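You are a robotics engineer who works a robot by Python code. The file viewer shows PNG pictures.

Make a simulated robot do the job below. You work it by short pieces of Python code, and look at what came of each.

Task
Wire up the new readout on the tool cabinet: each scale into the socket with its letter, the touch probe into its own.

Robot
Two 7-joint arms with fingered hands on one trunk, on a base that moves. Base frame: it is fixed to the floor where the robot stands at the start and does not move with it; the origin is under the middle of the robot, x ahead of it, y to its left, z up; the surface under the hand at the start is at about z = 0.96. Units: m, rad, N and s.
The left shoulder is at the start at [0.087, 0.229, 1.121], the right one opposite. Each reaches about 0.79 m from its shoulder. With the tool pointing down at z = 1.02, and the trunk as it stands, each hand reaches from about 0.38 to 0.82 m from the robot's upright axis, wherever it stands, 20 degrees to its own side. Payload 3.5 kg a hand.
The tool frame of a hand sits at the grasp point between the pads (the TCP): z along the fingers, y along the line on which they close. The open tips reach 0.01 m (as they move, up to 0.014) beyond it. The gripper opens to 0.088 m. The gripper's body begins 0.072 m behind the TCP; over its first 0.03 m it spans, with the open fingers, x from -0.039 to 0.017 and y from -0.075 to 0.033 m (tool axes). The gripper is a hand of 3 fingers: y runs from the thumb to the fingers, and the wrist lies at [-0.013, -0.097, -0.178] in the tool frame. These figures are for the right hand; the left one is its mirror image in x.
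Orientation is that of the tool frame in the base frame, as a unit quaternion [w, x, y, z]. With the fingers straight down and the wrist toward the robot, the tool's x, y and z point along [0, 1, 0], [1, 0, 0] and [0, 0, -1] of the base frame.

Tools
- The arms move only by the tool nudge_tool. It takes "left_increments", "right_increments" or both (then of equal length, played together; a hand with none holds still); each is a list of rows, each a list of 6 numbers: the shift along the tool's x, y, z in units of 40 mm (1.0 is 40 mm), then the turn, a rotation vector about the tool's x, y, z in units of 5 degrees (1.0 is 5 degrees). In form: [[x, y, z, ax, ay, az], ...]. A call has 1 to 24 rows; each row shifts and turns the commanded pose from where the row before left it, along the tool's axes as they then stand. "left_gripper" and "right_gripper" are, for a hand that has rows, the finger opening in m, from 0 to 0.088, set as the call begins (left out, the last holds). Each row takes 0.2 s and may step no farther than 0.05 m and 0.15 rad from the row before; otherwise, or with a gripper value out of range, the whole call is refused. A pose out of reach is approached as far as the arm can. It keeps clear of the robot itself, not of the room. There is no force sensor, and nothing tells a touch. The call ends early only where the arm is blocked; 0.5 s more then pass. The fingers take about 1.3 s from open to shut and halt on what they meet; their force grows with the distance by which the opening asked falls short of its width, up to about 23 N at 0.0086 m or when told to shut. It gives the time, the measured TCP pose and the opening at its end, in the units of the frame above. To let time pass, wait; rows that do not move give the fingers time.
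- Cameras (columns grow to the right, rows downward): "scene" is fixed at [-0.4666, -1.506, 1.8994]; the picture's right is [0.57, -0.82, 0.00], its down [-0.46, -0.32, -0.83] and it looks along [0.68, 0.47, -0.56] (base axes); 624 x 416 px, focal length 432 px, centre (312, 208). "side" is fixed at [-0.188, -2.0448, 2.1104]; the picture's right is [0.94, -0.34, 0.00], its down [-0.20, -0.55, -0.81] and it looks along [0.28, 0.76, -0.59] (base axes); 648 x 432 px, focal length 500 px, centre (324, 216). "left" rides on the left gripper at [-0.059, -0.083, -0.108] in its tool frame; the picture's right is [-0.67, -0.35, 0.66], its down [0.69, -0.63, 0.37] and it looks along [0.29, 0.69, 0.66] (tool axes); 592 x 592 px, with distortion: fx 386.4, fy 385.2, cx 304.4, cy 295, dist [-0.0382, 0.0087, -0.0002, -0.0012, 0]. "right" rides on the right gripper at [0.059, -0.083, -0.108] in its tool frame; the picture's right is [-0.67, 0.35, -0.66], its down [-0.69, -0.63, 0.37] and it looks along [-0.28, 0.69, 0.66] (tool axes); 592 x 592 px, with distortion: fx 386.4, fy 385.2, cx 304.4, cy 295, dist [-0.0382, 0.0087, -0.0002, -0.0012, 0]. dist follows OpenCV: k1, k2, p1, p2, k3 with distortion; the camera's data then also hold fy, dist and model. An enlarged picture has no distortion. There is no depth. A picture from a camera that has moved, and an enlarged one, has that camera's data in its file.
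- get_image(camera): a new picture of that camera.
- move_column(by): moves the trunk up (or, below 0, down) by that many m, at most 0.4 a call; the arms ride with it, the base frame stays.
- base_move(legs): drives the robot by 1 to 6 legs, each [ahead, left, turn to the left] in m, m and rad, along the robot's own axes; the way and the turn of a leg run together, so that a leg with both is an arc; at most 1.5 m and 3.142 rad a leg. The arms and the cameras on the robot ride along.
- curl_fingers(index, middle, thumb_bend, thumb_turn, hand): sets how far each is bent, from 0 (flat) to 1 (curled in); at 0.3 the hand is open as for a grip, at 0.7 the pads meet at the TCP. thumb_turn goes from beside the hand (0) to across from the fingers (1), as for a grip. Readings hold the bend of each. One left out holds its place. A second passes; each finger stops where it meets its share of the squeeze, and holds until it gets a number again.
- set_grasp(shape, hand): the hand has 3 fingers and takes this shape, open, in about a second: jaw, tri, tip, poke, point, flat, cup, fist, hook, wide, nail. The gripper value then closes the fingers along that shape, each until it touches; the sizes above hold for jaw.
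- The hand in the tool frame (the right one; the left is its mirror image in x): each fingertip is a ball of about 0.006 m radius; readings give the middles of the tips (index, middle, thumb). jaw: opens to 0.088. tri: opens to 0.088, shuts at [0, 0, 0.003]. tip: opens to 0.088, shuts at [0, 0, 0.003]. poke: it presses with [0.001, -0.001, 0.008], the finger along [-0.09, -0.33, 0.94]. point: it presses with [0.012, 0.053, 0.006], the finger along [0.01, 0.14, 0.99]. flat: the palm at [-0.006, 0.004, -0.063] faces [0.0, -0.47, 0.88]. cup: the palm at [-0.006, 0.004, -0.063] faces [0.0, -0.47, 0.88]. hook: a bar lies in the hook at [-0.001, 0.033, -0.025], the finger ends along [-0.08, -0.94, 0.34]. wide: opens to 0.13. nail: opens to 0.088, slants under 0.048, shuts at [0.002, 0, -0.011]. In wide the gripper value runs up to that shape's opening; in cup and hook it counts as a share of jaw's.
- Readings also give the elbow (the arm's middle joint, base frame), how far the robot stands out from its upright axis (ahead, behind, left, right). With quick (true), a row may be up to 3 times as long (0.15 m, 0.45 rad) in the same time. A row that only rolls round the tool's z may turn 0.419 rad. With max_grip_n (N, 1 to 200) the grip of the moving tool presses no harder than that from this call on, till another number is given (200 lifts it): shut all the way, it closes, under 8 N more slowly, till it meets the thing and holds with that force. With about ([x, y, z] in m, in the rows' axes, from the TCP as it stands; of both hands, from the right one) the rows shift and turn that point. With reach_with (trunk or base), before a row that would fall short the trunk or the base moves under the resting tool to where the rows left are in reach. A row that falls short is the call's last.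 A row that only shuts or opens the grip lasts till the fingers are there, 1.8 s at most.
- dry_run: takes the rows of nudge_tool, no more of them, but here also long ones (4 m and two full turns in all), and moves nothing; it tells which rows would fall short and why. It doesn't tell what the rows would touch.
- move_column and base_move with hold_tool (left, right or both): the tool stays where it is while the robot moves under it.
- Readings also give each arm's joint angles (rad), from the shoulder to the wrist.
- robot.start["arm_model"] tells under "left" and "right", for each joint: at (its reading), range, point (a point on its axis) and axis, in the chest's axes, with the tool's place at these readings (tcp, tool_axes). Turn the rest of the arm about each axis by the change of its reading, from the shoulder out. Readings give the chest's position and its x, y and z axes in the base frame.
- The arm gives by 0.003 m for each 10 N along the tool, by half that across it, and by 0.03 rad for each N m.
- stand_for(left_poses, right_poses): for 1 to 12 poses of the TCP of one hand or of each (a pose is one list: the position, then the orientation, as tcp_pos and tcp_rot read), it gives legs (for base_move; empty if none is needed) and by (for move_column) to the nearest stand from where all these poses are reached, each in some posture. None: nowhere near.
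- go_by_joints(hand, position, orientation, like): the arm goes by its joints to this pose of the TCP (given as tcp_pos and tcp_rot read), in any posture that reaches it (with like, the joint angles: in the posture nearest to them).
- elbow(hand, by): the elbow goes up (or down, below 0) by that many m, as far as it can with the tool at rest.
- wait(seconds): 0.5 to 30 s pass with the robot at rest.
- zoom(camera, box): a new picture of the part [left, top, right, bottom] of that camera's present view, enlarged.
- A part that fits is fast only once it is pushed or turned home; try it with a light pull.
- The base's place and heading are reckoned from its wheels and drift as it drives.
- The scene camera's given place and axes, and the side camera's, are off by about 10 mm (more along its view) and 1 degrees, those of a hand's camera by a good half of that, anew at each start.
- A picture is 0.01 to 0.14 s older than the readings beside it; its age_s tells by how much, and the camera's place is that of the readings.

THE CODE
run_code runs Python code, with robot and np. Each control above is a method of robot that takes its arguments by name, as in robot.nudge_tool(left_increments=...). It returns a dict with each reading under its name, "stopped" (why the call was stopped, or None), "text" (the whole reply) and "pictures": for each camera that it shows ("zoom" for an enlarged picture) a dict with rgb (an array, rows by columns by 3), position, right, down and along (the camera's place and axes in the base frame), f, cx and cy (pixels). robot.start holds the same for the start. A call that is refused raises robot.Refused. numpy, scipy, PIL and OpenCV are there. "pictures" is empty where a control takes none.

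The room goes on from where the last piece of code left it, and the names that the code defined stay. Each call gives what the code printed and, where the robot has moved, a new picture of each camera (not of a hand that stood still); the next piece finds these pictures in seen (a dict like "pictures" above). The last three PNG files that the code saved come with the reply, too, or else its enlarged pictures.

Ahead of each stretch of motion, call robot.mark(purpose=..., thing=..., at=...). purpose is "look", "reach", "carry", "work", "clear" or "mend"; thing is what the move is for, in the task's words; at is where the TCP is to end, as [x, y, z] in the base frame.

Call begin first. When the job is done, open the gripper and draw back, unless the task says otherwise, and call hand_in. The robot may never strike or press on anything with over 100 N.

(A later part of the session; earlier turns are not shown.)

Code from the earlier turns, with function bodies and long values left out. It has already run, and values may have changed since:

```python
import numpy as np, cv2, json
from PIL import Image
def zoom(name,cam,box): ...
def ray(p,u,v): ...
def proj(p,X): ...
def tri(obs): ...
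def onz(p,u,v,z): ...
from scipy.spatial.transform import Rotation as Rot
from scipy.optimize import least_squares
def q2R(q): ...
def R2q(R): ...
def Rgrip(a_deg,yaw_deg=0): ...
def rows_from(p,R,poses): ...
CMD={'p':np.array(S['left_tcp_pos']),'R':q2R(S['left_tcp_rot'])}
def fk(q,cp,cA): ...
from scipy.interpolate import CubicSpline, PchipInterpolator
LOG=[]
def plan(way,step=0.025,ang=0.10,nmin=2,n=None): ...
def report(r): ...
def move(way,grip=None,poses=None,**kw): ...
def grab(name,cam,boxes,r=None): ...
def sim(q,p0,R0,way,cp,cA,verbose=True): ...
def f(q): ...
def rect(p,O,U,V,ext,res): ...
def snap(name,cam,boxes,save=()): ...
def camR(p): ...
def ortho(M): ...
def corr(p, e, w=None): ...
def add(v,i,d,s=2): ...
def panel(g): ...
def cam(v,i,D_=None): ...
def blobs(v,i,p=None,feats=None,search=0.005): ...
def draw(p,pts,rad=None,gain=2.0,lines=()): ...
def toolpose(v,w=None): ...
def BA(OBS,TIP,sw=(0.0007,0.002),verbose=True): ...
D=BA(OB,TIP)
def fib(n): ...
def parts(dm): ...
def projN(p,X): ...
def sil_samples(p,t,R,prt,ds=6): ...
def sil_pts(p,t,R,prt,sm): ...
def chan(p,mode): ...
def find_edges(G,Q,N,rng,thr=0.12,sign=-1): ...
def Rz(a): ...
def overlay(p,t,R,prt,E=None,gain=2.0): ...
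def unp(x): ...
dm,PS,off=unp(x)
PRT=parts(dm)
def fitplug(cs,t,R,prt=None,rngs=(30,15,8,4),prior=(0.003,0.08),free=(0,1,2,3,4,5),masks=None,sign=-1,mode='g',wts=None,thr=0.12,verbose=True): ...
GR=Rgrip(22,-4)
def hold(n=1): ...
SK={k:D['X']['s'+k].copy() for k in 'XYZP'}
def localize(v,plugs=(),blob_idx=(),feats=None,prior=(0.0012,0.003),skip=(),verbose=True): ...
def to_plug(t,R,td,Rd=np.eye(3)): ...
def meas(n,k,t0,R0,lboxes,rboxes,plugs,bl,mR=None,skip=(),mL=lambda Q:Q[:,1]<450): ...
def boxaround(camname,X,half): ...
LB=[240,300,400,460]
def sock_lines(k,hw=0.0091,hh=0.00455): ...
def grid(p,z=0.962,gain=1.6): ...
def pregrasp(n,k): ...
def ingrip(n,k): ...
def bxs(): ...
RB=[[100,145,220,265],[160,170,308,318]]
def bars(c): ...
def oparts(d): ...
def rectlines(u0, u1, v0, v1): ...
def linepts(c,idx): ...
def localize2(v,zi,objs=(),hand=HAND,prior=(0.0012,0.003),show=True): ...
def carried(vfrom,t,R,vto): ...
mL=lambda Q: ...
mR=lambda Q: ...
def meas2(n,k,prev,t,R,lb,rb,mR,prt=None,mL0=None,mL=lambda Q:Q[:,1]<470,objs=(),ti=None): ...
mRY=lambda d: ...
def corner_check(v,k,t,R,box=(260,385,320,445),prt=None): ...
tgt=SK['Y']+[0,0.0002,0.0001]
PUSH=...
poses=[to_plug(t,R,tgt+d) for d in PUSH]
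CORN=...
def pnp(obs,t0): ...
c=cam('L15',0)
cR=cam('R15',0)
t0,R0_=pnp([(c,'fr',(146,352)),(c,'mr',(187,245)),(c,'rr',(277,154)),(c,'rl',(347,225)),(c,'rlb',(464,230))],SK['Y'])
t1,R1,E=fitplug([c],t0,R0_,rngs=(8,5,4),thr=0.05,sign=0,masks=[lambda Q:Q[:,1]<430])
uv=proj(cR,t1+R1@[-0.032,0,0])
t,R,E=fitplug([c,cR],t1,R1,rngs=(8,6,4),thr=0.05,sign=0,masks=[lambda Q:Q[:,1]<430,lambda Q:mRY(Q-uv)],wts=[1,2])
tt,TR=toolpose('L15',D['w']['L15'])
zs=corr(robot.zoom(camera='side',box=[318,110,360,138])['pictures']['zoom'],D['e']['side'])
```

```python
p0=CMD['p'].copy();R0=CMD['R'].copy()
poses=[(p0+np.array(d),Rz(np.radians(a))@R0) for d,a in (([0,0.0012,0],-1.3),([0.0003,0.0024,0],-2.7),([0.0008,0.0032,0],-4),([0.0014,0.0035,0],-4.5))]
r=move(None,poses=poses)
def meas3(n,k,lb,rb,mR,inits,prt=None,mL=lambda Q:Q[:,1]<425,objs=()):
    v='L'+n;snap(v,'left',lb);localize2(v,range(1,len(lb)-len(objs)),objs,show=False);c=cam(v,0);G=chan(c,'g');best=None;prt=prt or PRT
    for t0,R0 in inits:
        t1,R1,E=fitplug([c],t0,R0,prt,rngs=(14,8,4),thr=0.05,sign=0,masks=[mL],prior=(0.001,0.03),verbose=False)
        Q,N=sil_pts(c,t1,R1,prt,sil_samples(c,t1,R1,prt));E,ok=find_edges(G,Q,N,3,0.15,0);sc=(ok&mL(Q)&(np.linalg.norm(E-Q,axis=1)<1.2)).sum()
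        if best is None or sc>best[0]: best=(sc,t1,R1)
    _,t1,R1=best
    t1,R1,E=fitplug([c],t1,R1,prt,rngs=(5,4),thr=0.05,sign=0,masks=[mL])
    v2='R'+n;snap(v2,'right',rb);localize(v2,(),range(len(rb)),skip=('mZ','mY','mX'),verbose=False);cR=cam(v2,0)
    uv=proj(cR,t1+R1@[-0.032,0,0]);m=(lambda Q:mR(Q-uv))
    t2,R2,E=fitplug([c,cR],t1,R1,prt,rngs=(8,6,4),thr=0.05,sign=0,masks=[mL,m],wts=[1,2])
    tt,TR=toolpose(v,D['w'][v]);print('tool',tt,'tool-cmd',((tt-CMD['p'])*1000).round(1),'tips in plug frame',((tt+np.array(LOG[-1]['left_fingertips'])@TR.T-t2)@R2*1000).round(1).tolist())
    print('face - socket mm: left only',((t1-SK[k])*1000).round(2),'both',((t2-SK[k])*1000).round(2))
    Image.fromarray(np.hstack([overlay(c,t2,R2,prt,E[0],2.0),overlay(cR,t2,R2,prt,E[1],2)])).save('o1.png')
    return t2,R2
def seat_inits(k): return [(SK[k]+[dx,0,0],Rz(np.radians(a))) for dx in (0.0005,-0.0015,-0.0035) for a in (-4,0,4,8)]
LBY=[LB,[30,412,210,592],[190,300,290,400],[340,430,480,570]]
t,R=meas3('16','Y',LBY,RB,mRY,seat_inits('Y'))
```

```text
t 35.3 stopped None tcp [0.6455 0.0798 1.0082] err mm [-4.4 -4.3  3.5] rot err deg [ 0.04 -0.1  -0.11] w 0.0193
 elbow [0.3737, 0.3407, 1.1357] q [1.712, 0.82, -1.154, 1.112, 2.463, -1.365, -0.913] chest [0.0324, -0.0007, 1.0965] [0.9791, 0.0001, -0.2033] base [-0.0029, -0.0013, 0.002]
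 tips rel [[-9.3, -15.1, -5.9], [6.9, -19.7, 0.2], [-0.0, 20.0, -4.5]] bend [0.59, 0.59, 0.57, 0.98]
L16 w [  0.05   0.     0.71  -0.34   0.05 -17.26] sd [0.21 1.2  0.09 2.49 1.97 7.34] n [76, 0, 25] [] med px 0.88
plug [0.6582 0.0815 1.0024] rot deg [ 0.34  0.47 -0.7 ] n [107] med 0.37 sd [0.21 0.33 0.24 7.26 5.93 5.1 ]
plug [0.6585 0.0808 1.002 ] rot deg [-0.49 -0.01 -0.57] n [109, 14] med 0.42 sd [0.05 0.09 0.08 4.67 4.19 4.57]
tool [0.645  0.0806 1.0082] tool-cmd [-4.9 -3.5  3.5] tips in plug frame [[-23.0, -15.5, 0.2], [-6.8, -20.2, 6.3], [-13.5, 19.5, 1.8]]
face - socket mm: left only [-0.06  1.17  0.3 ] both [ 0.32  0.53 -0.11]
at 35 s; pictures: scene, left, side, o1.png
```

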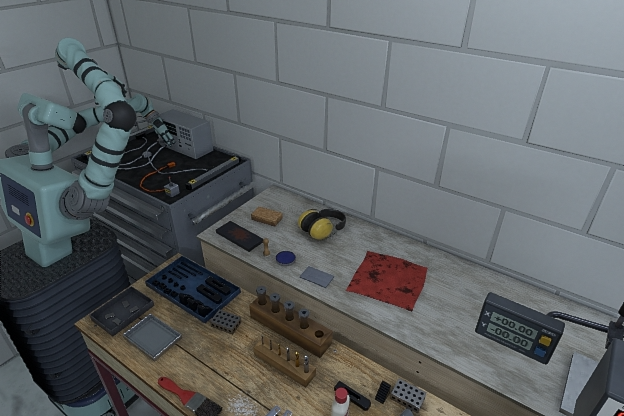

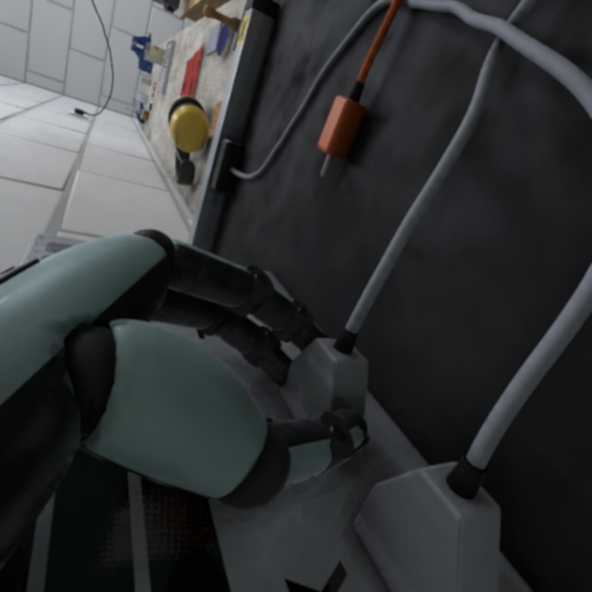

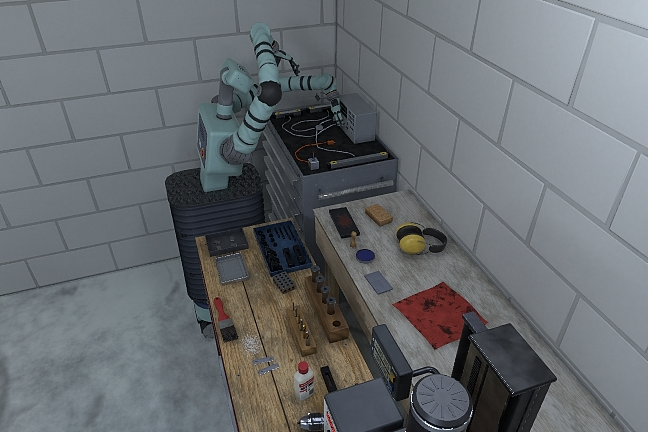

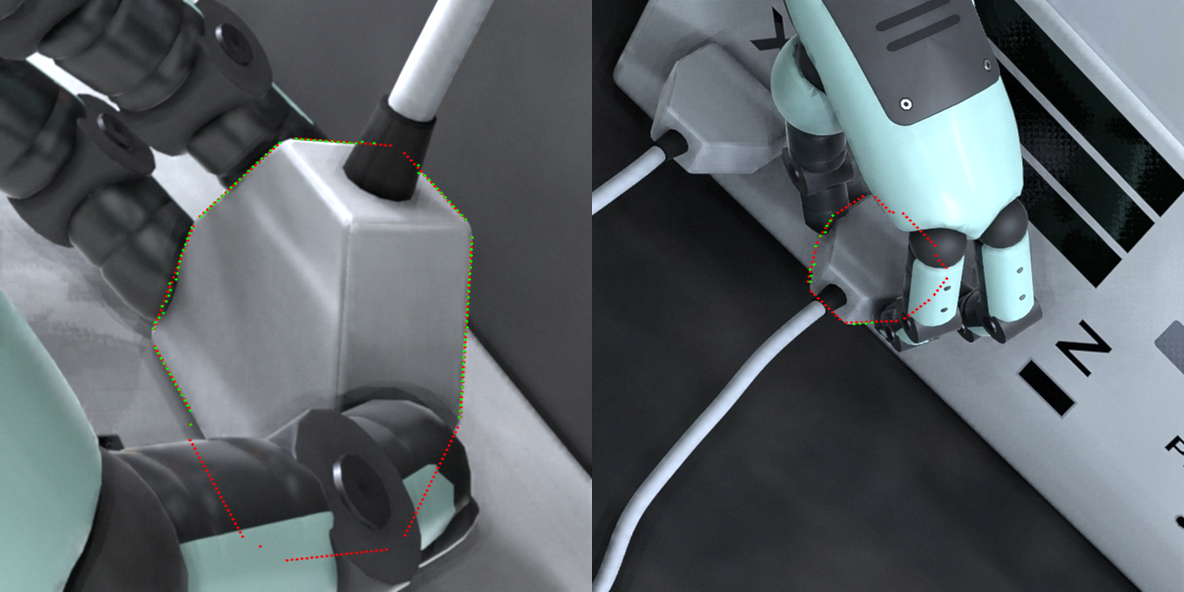

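```python
p0=CMD['p'].copy();R0=CMD['R'].copy()
poses=[(p0+np.array(d),R0) for d in ([-0.003,-0.001,0.0009],[-0.006,-0.002,0.0016],[-0.008,-0.0025,0.002],[-0.009,-0.0027,0.0022])]
r=move(None,poses=poses)
t,R=meas3('17','Y',LBY,RB,mRY,seat_inits('Y'))
```

```text
t 36.5 stopped None tcp [0.6426 0.0803 1.0073] err mm [ 1.7 -1.1  0.4] rot err deg [0.14 0.03 0.03] w 0.0195
 elbow [0.3712, 0.348, 1.14] q [1.724, 0.85, -1.183, 1.166, 2.466, -1.33, -0.901] chest [0.0365, -0.0004, 1.0959] [0.9782, 0.0, -0.2075] base [-0.0028, -0.0013, 0.002]
 tips rel [[-7.1, -14.6, -4.7], [7.5, -18.6, -0.1], [2.1, 19.4, -3.5]] bend [0.61, 0.59, 0.57, 0.99]
L17 w [ 0.65  0.   -0.49 -0.67  5.37 -0.39] sd [0.13 1.2  0.09 2.47 2.05 2.81] n [82, 0, 28] [] med px 0.88
plug [0.6588 0.0818 1.0023] rot deg [-0.2   0.64 -0.22] n [101] med 0.36 sd [0.24 0.35 0.26 7.13 6.2  4.98]
plug [0.6591 0.0814 1.002 ] rot deg [-0.57  0.34  0.01] n [102, 13] med 0.31 sd [0.06 0.08 0.08 4.22 4.1  3.76]
tool [0.6427 0.0806 1.0081] tool-cmd [ 1.9 -0.7  1.2] tips in plug frame [[-23.5, -15.4, 1.2], [-8.9, -19.4, 5.7], [-14.3, 18.6, 2.7]]
face - socket mm: left only [0.63 1.46 0.14] both [ 0.89  1.11 -0.14]
at 37 s; pictures: scene, side, o1.png
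```

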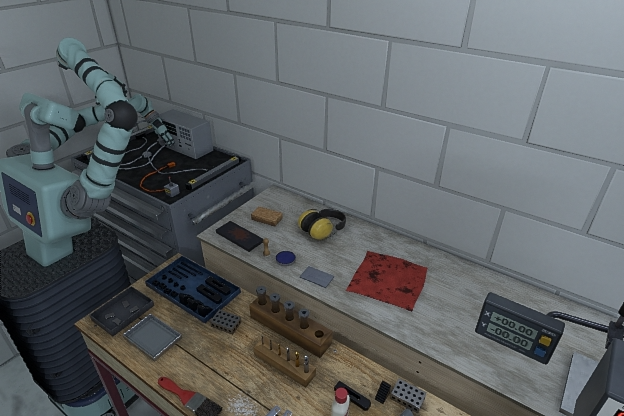

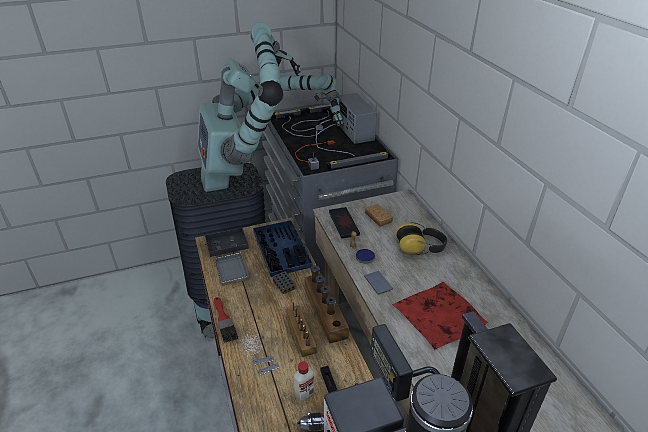

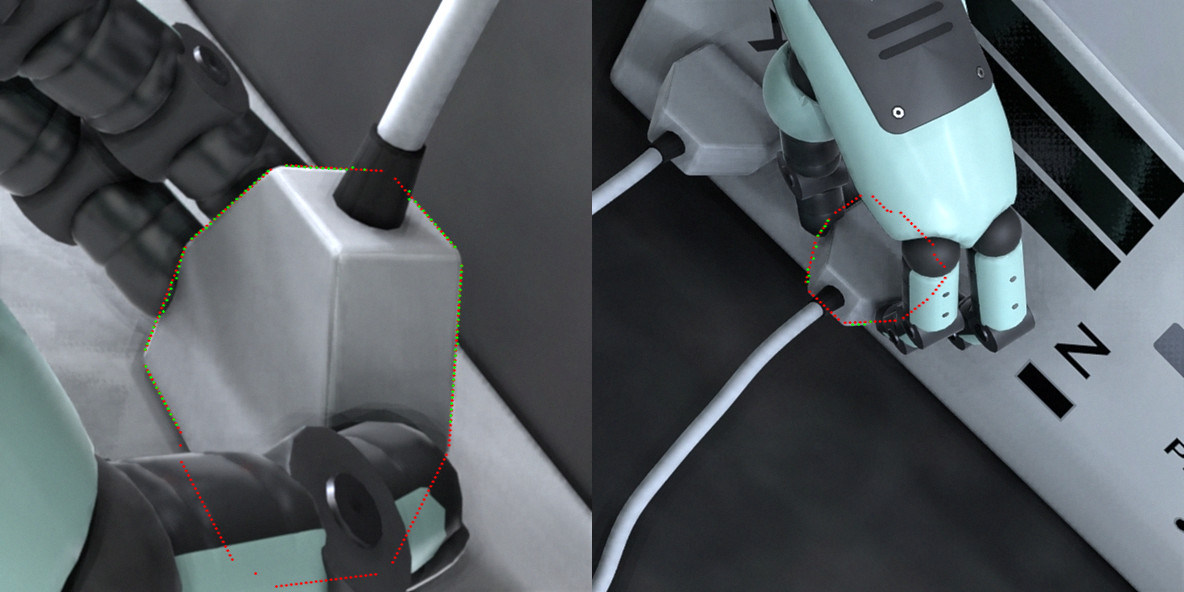

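```python
zr=corr(robot.zoom(camera='right',box=[10,150,190,330])['pictures']['zoom'],D['e']['right'],D['w']['R17'])
zs=corr(robot.zoom(camera='side',box=[295,108,355,148])['pictures']['zoom'],D['e']['side'])
zc=corr(robot.zoom(camera='scene',box=[118,128,184,172])['pictures']['zoom'],D['e']['scene'])
Image.fromarray(overlay(zr,*PS['Z'],PRT,None,1.5)).save('o1.png');Image.fromarray(overlay(zs,*PS['Z'],PRT,None,1.5)).save('o2.png');Image.fromarray(overlay(zc,*PS['Z'],PRT,None,1.5)).save('o3.png')
```

```text
at 37 s; pictures: o1.png, o2.png, o3.png
```

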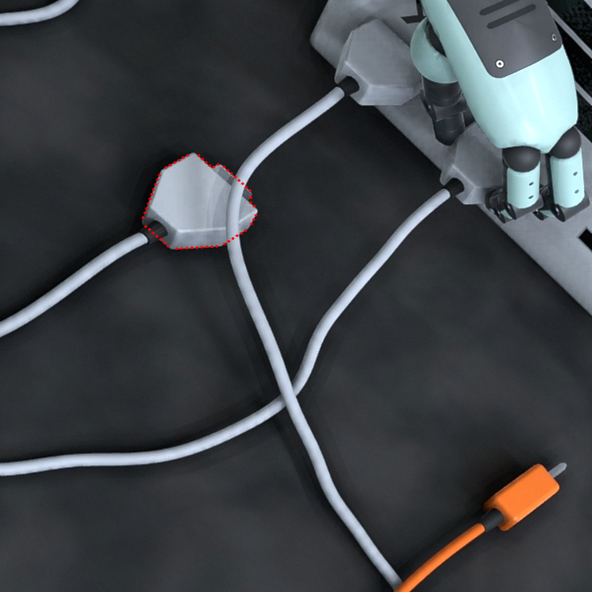

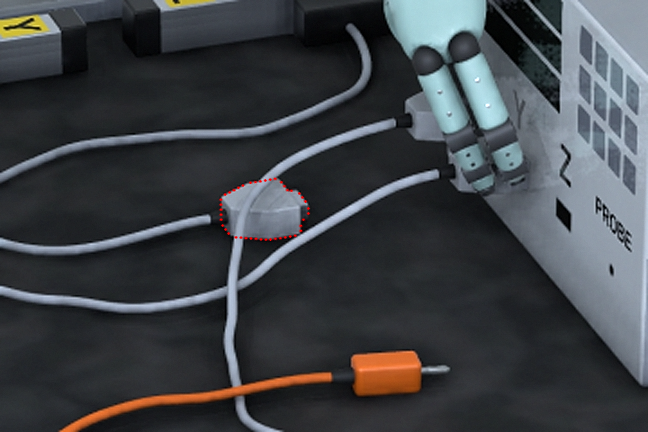

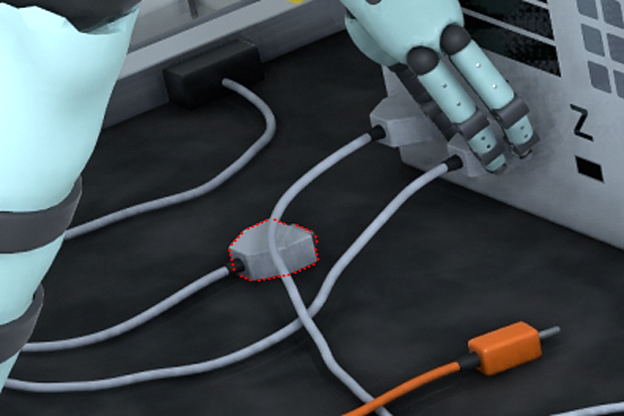

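```python
cr=[(342,93),(300,122),(262,152),(242,180),(233,215),(235,255),(248,295),(268,345),(288,395),(310,445),(335,500),(370,550),(398,588)]
cs_=np.array([(396,123),(360,129),(320,144),(285,165),(258,190),(243,220),(235,255),(232,290),(229,340),(235,385),(243,415)],float)
cc_=np.array([(371,136),(335,158),(300,187),(280,210),(274,238),(282,268),(300,305),(320,340),(335,368),(380,413)],float)
def dens(P,n=300):
    s=np.r_[0,np.cumsum(np.linalg.norm(np.diff(P,axis=0),axis=1))];return CubicSpline(s,P)(np.linspace(0,s[-1],n))
CAB=[]
for u,v in cr:
    o,d=ray(zr,u,v);zz=np.linspace(0.96,1.02,121);X=o+((zz-o[2])/d[2])[:,None]*d
    e1=np.linalg.norm(projN(zs,X)[0][:,None]-dens(cs_)[None],axis=2).min(1);e2=np.linalg.norm(projN(zc,X)[0][:,None]-dens(cc_)[None],axis=2).min(1)
    j=np.argmin(e1**2+e2**2);print(X[j],e1[j].round(1),e2[j].round(1));CAB.append(X[j])
CAB=np.array(CAB)
```

```text
[0.618  0.1364 1.003 ] 0.7 0.3
[0.5934 0.1355 1.001 ] 1.3 2.2
[0.5737 0.1347 0.9955] 1.2 1.9
[0.5599 0.1306 0.992 ] 0.6 0.6
[0.5475 0.1224 0.9885] 0.5 0.4
[0.5368 0.1105 0.985 ] 0.8 1.3
[0.5283 0.0961 0.9835] 0.4 1.1
[0.5191 0.0775 0.981 ] 0.4 0.8
[0.5116 0.0592 0.9755] 0.4 1.1
[0.5039 0.04   0.971 ] 0.5 1.3
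[0.4958 0.0185 0.9655] 0.5 0.3
[ 0.4908 -0.0047  0.962 ] 1.5 5.2
[ 0.4868 -0.023   0.9605] 0.7 1.2
at 37 s; pictures: none, as the robot has not moved
```

```python
p0=CMD['p'].copy();R0=CMD['R'].copy()
robot.mark(purpose='clear',thing="Y scale's plug",at=[float(v) for v in p0+[-0.012,0,0.028]])
r=move(None,poses=hold(3)+plan([(p0+[-0.012,0,0.028],R0)],n=4),grip=0.041)
tp=PS['Z'][0]+np.array([-0.016,0.0012,0.0033])
robot.mark(purpose='reach',thing="Z scale's plug",at=[float(v) for v in tp])
r=move([((0.56,0.125,1.04),GR),((0.514,0.149,1.01),GR),((0.513,0.147,0.984),GR),((0.519,0.1405,0.9745),GR)],step=0.014,grip=0.046)
zr=robot.zoom(camera='right',box=[10,150,190,330])['pictures']['zoom'];zs=robot.zoom(camera='side',box=[295,108,355,148])['pictures']['zoom']
Image.fromarray(np.clip(zr['rgb']*1.5,0,255).astype(np.uint8)).save('o1.png');Image.fromarray(np.clip(zs['rgb']*1.5,0,255).astype(np.uint8)).save('o2.png')
```

```text
t 39.4 stopped None tcp [0.6289 0.0815 1.0353] err mm [0.  0.1 0.4] rot err deg [ 0.13 -0.11  0.03] w 0.0413
 elbow [0.3651, 0.3545, 1.1526] q [1.763, 0.89, -1.171, 1.225, 2.484, -1.356, -0.833] chest [0.0352, 0.0012, 1.096] [0.9785, -0.0001, -0.2062] base [-0.0029, -0.0013, 0.002]
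 tips rel [[-8.6, -26.2, -5.5], [3.9, -28.8, 0.5], [6.0, 27.7, -4.0]] bend [0.51, 0.51, 0.51, 1.0]
t 43.2 stopped None tcp [0.5179 0.1393 0.975 ] err mm [-1.1 -1.2  0.5] rot err deg [-0.12  0.33 -0.11] w 0.045
 elbow [0.2854, 0.4637, 1.154] q [1.63, 1.342, -1.251, 1.965, 2.176, -0.949, -0.606] chest [0.0371, 0.0007, 1.0913] [0.9772, -0.0001, -0.2124] base [-0.0029, -0.0013, 0.002]
 tips rel [[-4.6, -27.9, -5.4], [7.1, -29.2, -0.0], [3.0, 28.9, -2.4]] bend [0.49, 0.49, 0.5, 1.0]
at 43 s; pictures: scene, left, side, o1.png, o2.png
```

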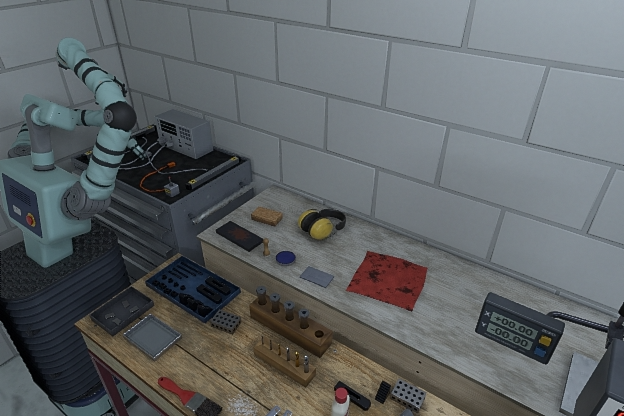

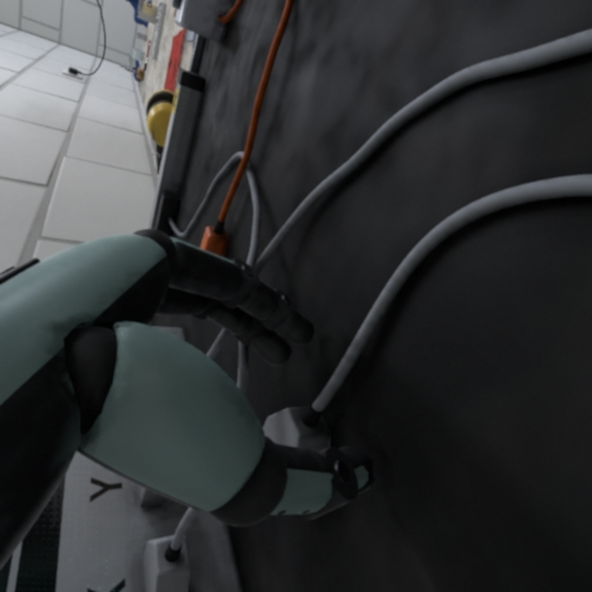

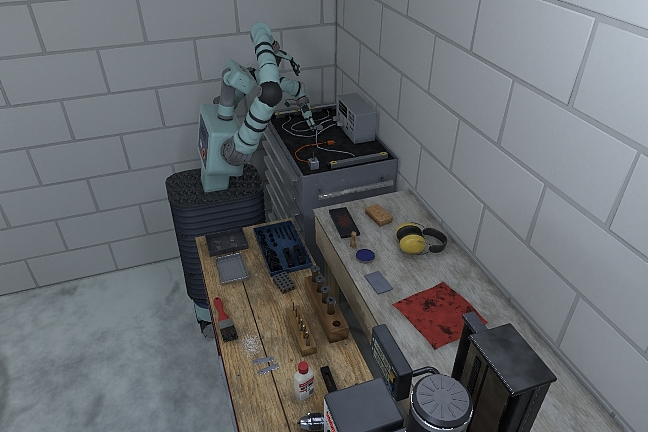

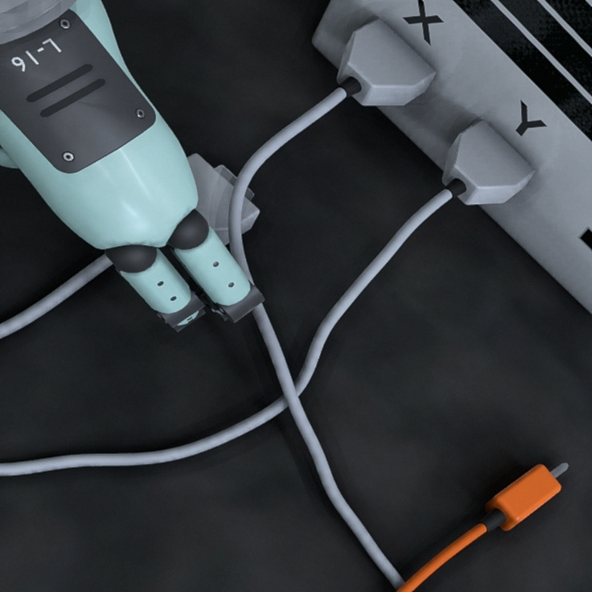

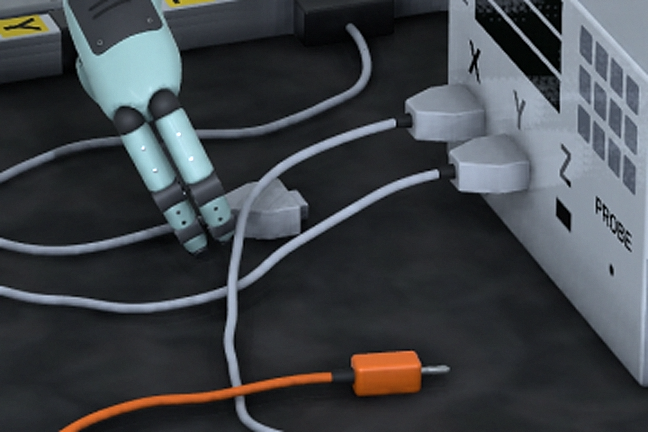

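```python
r=move([((0.534,0.1396,0.9715),GR),(tp,GR)],step=0.006)
t,R=pregrasp('18','Z')
zs=robot.zoom(camera='side',box=[295,108,355,148])['pictures']['zoom'];Image.fromarray(np.clip(zs['rgb']*1.5,0,255).astype(np.uint8)).save('o2.png')
```

```text
t 45.1 stopped None tcp [0.5484 0.1396 0.9714] err mm [-2.5  0.1  0.9] rot err deg [-0.09 -0.03  0.25] w 0.0459
 elbow [0.3036, 0.449, 1.1433] q [1.621, 1.267, -1.243, 1.833, 2.201, -0.986, -0.663] chest [0.0368, 0.0008, 1.0913] [0.9773, -0.0001, -0.212] base [-0.0029, -0.0013, 0.002]
 tips rel [[-7.2, -28.9, -5.3], [8.3, -29.9, 0.8], [2.5, 29.8, -3.1]] bend [0.49, 0.49, 0.49, 1.0]
plug [0.5665 0.1382 0.9681] rot deg [-0.22  0.08 -0.43] n [130] med 0.05 sd [0.13 0.12 0.11 3.25 2.51 2.87]
tips in plug frame mm [[-25.3, -28.8, -1.2], [-9.7, -29.8, 5.0], [-15.9, 29.9, 1.4]]
at 45 s; pictures: scene, left, side, o1.png, o2.png
```

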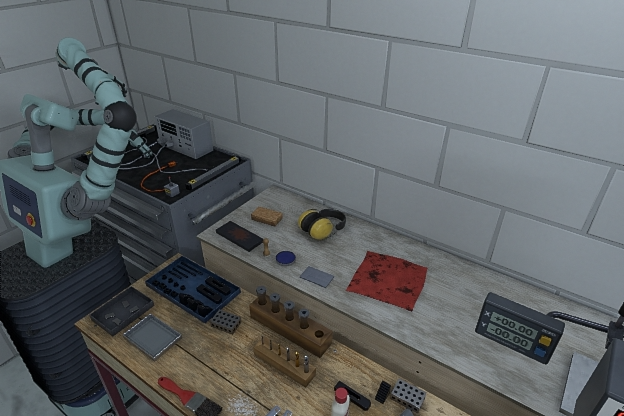

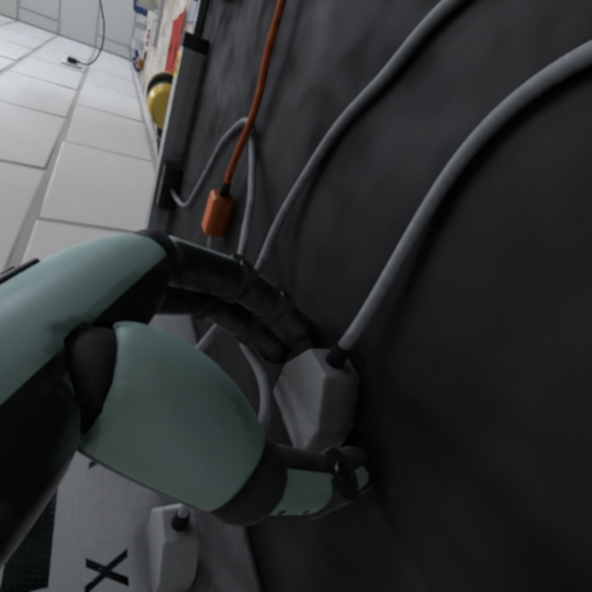

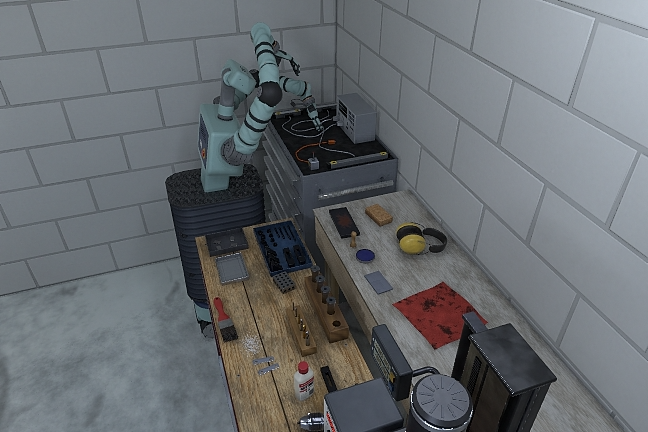

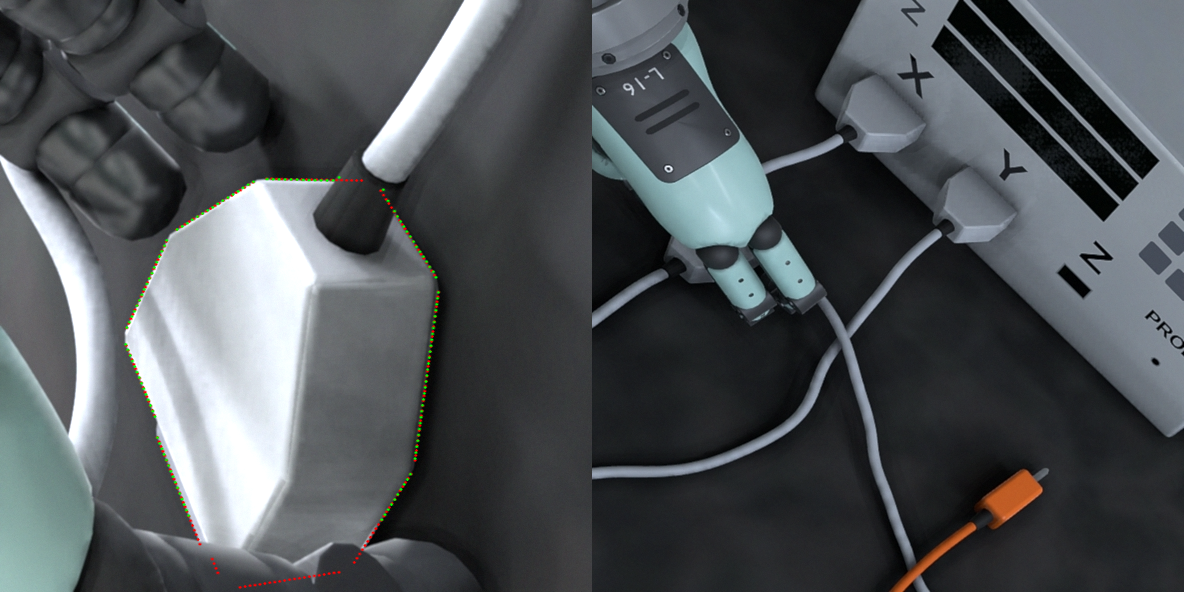

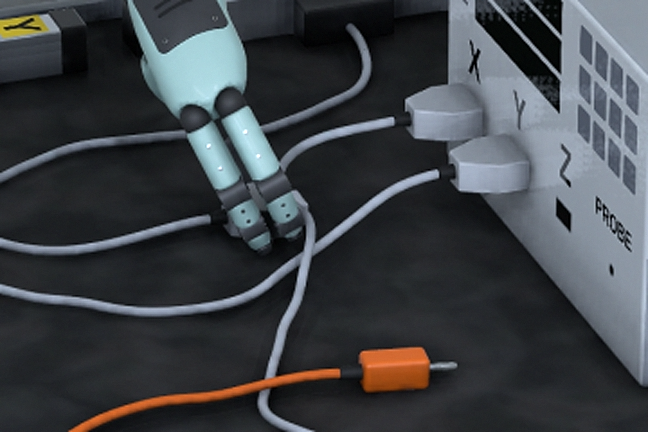

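```python
r=move([(CMD['p']+[0.0019,-0.0005,0.0],GR)],n=1)
r=move(None,poses=hold(1),grip=0.0)
t,R=ingrip('19','Z')
```

```text
t 45.7 stopped None tcp [0.55   0.1381 0.9728] err mm [-2.8 -0.9  2.3] rot err deg [-0.07 -0.15  0.13] w 0.0462
 elbow [0.3011, 0.4517, 1.1441] q [1.62, 1.262, -1.241, 1.822, 2.204, -0.988, -0.67] chest [0.0369, 0.0004, 1.0933] [0.9774, -0.0001, -0.2115] base [-0.0029, -0.0013, 0.002]
 tips rel [[-5.3, -28.3, -5.2], [7.9, -28.9, 0.7], [2.6, 29.8, -3.0]] bend [0.49, 0.49, 0.49, 1.0]
t 47.2 stopped None tcp [0.5505 0.1376 0.9732] err mm [-2.3 -1.4  2.7] rot err deg [-0.2  -0.03  0.22] w 0.0263
 elbow [0.3043, 0.4493, 1.1453] q [1.621, 1.26, -1.241, 1.822, 2.203, -0.986, -0.668] chest [0.0369, -0.0001, 1.0932] [0.9774, 0.0, -0.2116] base [-0.0029, -0.0013, 0.002]
 tips rel [[-3.5, -16.5, -5.3], [7.4, -20.2, 0.7], [3.2, 24.0, -3.3]] bend [0.6, 0.57, 0.56, 1.0]
plug [0.5674 0.1401 0.9664] rot deg [-0.53  0.1  -0.49] n [99] med 0.13 sd [0.24 0.24 0.19 5.34 4.91 3.04]
tips in plug frame mm [[-20.8, -19.1, -0.3], [-10.0, -22.8, 5.7], [-14.4, 21.5, 2.0]]
at 47 s; pictures: scene, left, side, o1.png
```

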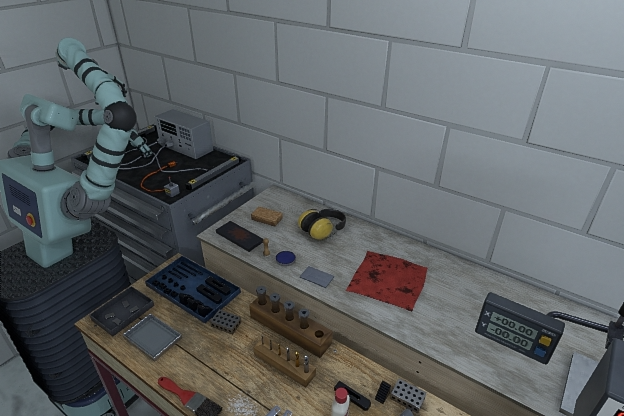

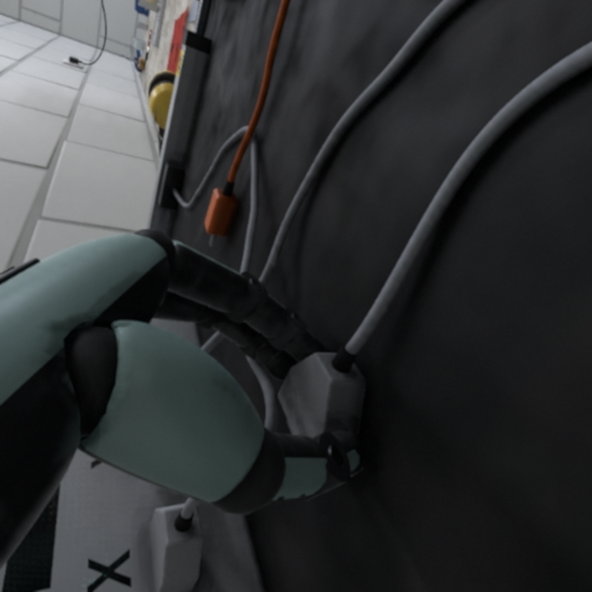

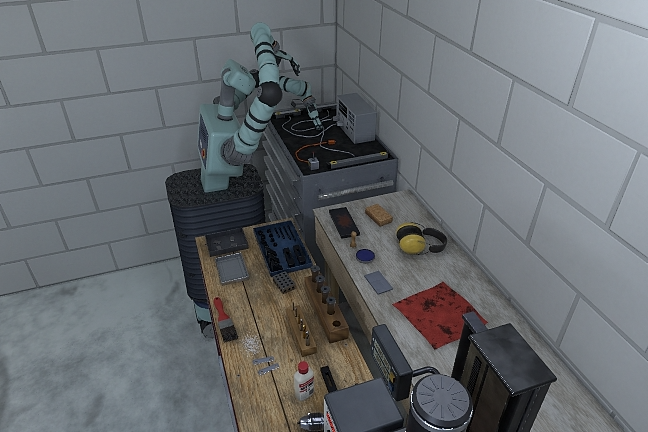

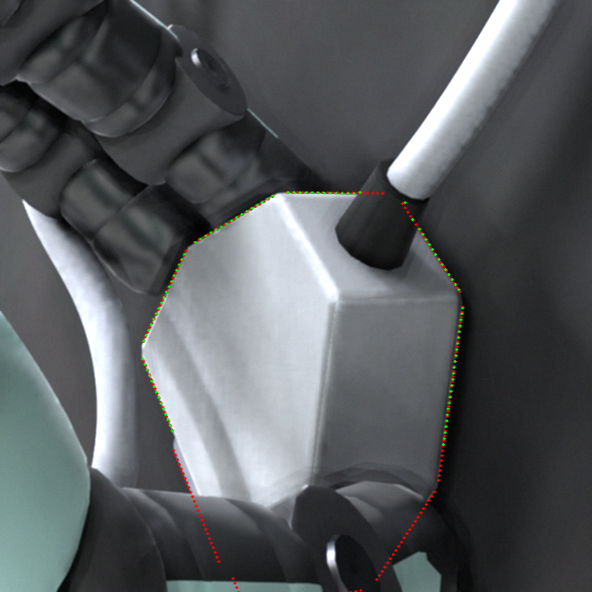

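```python
tZ,RZ=t,R
robot.mark(purpose='carry',thing="Z scale's plug",at=[float(v) for v in to_plug(t,R,SK['Z'])[0]])
SEAT=to_plug(t,R,SK['Z'])
p0=CMD['p'].copy()
r=move([(p0+[-0.012,0.002,0.003],GR),(p0+[-0.034,0.007,0.006],GR),(p0+[-0.037,0.006,0.025],GR),(p0+[-0.028,-0.008,0.05],GR)],step=0.009)
zr=robot.zoom(camera='right',box=[10,150,190,330])['pictures']['zoom'];zs=robot.zoom(camera='side',box=[285,102,363,154])['pictures']['zoom']
Image.fromarray(np.clip(zr['rgb']*1.5,0,255).astype(np.uint8)).save('o1.png');Image.fromarray(np.clip(zs['rgb']*1.5,0,255).astype(np.uint8)).save('o2.png')
```

```text
t 50.0 stopped None tcp [0.5248 0.1297 1.0209] err mm [ 0.  -1.3  0.4] rot err deg [ 0.02 -0.04  0.27] w 0.0193
 elbow [0.294, 0.4525, 1.1733] q [1.733, 1.312, -1.227, 1.906, 2.257, -1.056, -0.539] chest [0.0371, 0.0001, 1.0916] [0.9772, -0.0001, -0.2123] base [-0.0029, -0.0013, 0.002]
 tips rel [[-4.1, -14.3, -6.0], [8.1, -19.9, -0.5], [3.0, 19.2, -2.1]] bend [0.62, 0.58, 0.6, 1.0]
at 50 s; pictures: scene, left, side, o1.png, o2.png
```

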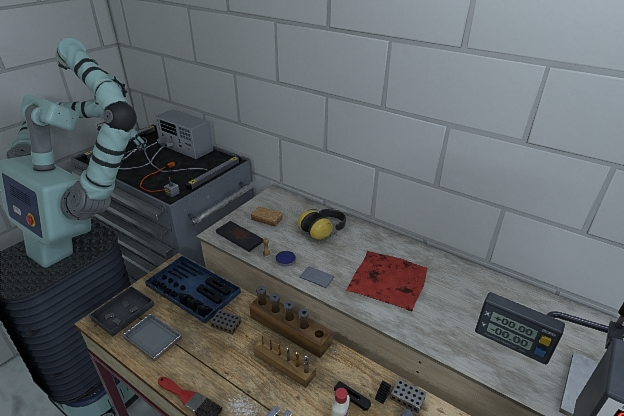

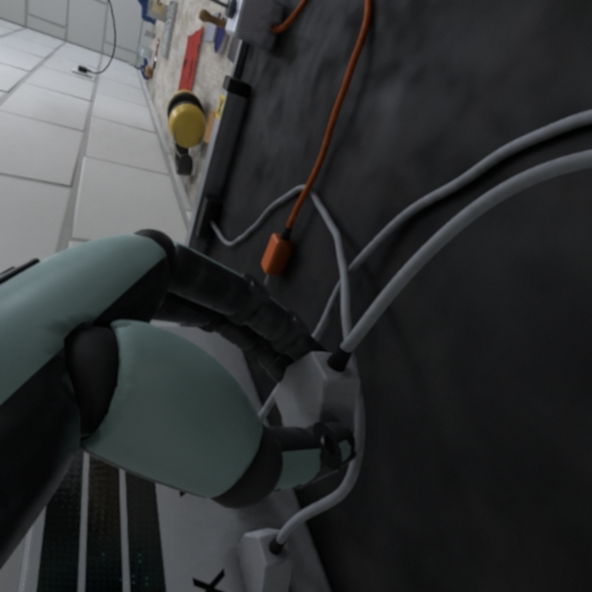

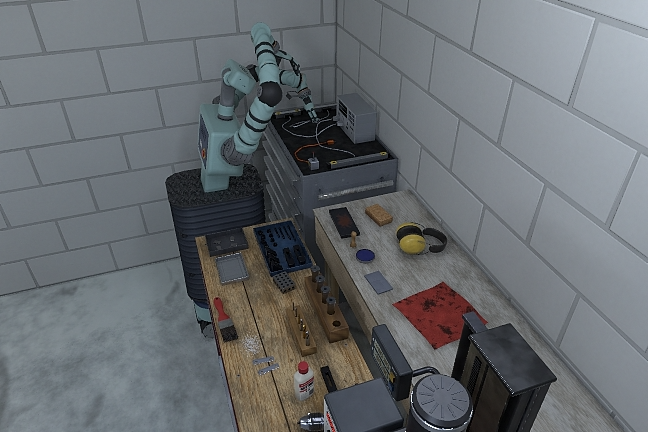

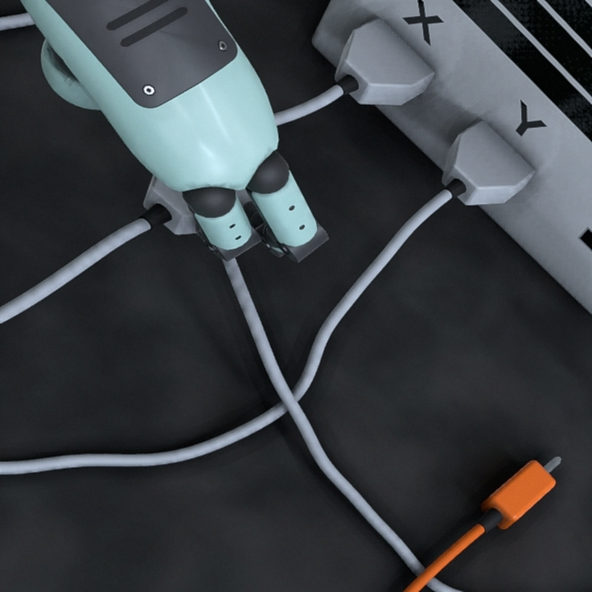

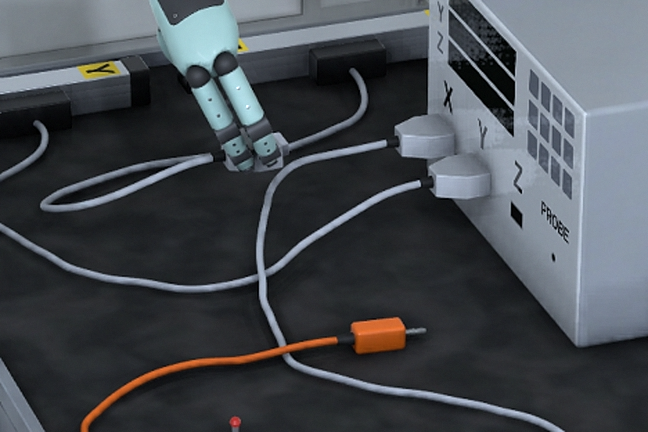

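```python
snap('L20','left',[LB]);ti,Ri=carried('L19',tZ,RZ,'L20');c=cam('L20',0)
t,R,E=fitplug([c],ti,Ri,rngs=(20,12,6,4),thr=0.05,masks=[lambda Q:(Q[:,1]<440)&~((Q[:,0]>410)&(Q[:,1]>250))],prior=(0.001,0.03))
t,R,E=fitplug([c],t,R,rngs=(5,4),thr=0.05,sign=0,masks=[lambda Q:Q[:,1]<440])
Image.fromarray(overlay(c,t,R,PRT,E[0],2)).save('o2.png')
rv=np.degrees(Rot.from_matrix(R).as_rotvec());assert np.abs(rv).max()<8,rv
pose=to_plug(t,R,SK['Z']+[-0.0125,0,0]);print(pose[0],np.degrees(Rot.from_matrix(pose[1]@GR.T).as_rotvec()))
t20,R20=t,R
```

```text
plug [0.5361 0.1345 1.0217] rot deg [-0.84 -2.7  -4.09] n [64] med 0.7 sd [ 0.56  0.51  0.39 10.22 11.34  5.56]
plug [0.536  0.1347 1.0218] rot deg [-0.56 -2.53 -3.91] n [83] med 0.78 sd [ 0.49  0.46  0.36 11.03 10.92  5.05]
[0.6348 0.0178 1.0012] [0.5554 2.5318 3.9125]
at 50 s; pictures: o2.png
```

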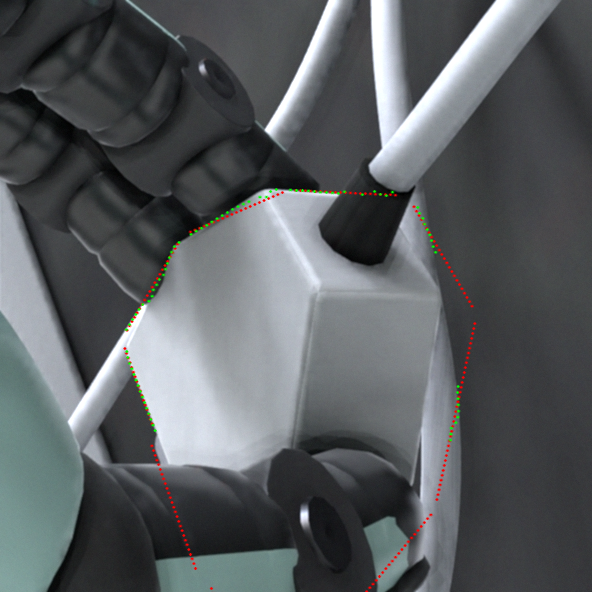

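```python
t0,R0_=pnp([(c,'fr',(128,347)),(c,'mr',(177,244)),(c,'rr',(269,192)),(c,'rl',(319,290)),(c,'rlb',(439,296))],ti)
t,R,E=fitplug([c],t0,R0_,rngs=(6,4),thr=0.05,sign=0,masks=[lambda Q:Q[:,1]<440])
Image.fromarray(overlay(c,t,R,PRT,E[0],2)).save('o2.png')
tt,TR=toolpose('L20');print(((tt+np.array(LOG[-1]['left_fingertips'])@TR.T-t)@R*1000).round(1).tolist(),(t-tt)*1000)
rv=np.degrees(Rot.from_matrix(R).as_rotvec());assert np.abs(rv).max()<5,rv
t20,R20=t,R
# the plug relative to the tool, with the arm's usual offset; thumb side a little ahead
Rd=Rz(np.radians(-1.5));dR=Rd@R.T
pose=(SK['Z']+[-0.014,0,0]+dR@(tt-t)+[0.001,0.0015,-0.0008],dR@CMD['R']);print(pose[0],np.degrees(Rot.from_matrix(pose[1]@GR.T).as_rotvec()))
r=move([((0.555,0.06,1.027),GR),((0.598,0.024,1.014),pose[1]),pose],step=0.012)
RBZ=[[128,172,248,292],[180,170,328,318]]
```

```text
plug [0.5424 0.1298 1.0176] rot deg [ 2.47 -2.1   1.09] n [96] med 0.4 sd [0.36 0.38 0.29 8.   7.76 4.98]
[[-23.8, -14.7, -0.5], [-11.5, -20.3, 4.8], [-15.9, 18.8, 1.7]] [19.31    0.8697 -4.0472]
[0.6261 0.0239 1.0061] [-2.4451  2.1345 -2.5942]
t 54.1 stopped None tcp [0.6255 0.0222 1.0071] err mm [-0.6 -1.7  1. ] rot err deg [ 0.12  0.09 -0.3 ] w 0.0181
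 elbow [0.3788, 0.3296, 1.1427] q [1.745, 0.791, -1.206, 1.276, 2.299, -1.162, -0.7] chest [0.0346, 0.0007, 1.0973] [0.9788, 0.0, -0.2046] base [-0.0029, -0.0013, 0.002]
 tips rel [[-4.1, -14.0, -4.1], [7.0, -20.3, -0.0], [4.4, 18.6, -3.0]] bend [0.62, 0.58, 0.6, 1.0]
at 54 s; pictures: scene, left, side, o2.png
```

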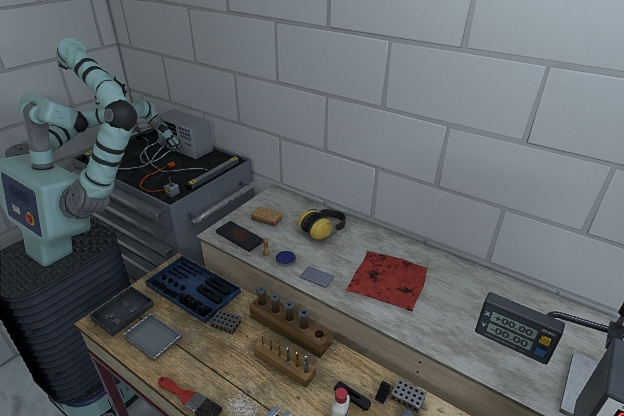

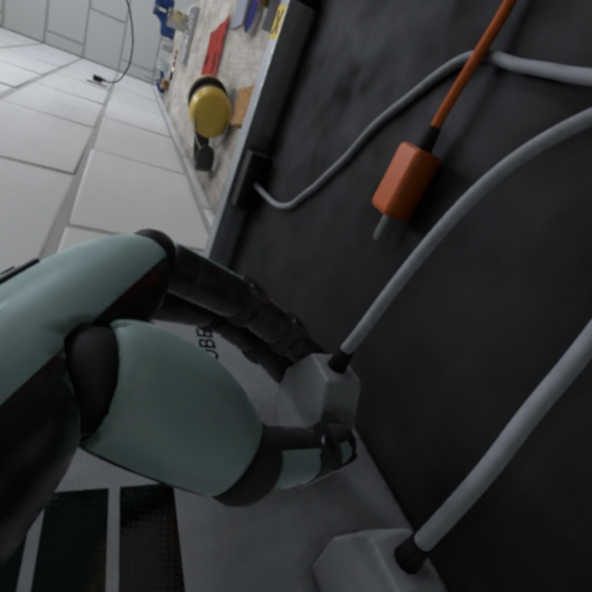

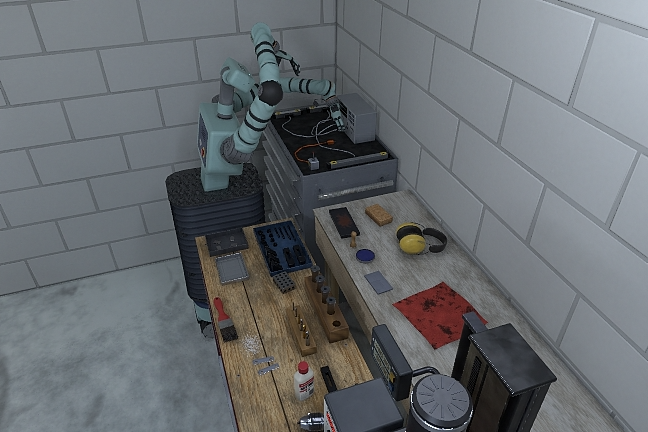

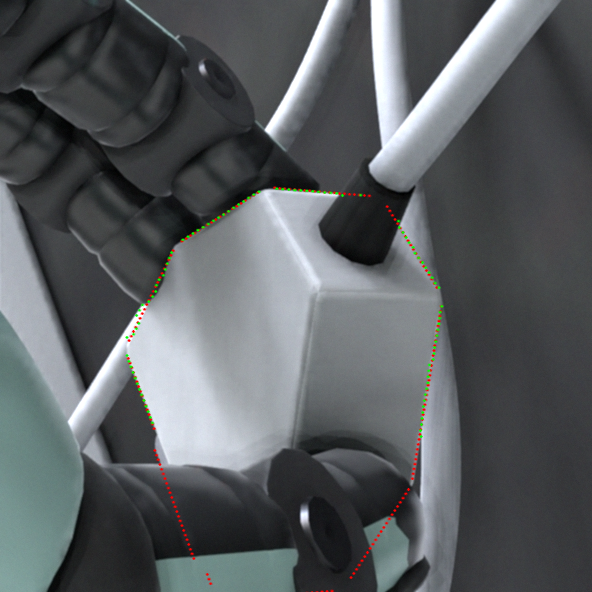

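```python
LBZ=[LB,[20,412,200,592],[340,430,480,570]]
D['w'].pop('L20',None)
snap('L21','left',LBZ);localize2('L21',(1,2))
ti,Ri=carried('L20',t20,R20,'L21')
t,R=meas3('21','Z',LBZ,RBZ,mRY,[(ti,Rz(np.radians(a))@Ri) for a in (-4,-2,0,2)],mL=lambda Q:Q[:,1]<450)
print(D['w']['R21'])
```

```text
L21 w [1.2  0.23 0.5  0.33 2.41 0.65] sd [0.12 0.19 0.07 1.88 1.73 2.63] n [121, 40] [] med px 0.36
L21 w [1.2  0.23 0.5  0.35 2.48 0.59] sd [0.12 0.19 0.07 1.88 1.73 2.63] n [121, 39] [] med px 0.35
plug [0.6454 0.0221 1.0025] rot deg [-0.7  -0.97 -0.62] n [102] med 0.3 sd [0.25 0.27 0.22 6.53 5.85 4.85]
plug [0.6452 0.0223 1.0027] rot deg [-0.45 -0.76 -0.84] n [102, 15] med 0.26 sd [0.05 0.08 0.08 4.5  4.08 3.78]
tool [0.6257 0.0214 1.007 ] tool-cmd [-0.3 -2.5  0.9] tips in plug frame [[-23.3, -15.3, 0.4], [-12.0, -21.4, 4.3], [-15.3, 17.5, 1.6]]
face - socket mm: left only [-12.84  -0.15   0.38] both [-13.07   0.06   0.56]
[-0.0009  0.0003  0.0001 -0.0006  0.0024 -0.0007]
at 54 s; pictures: o3.png, o1.png
```

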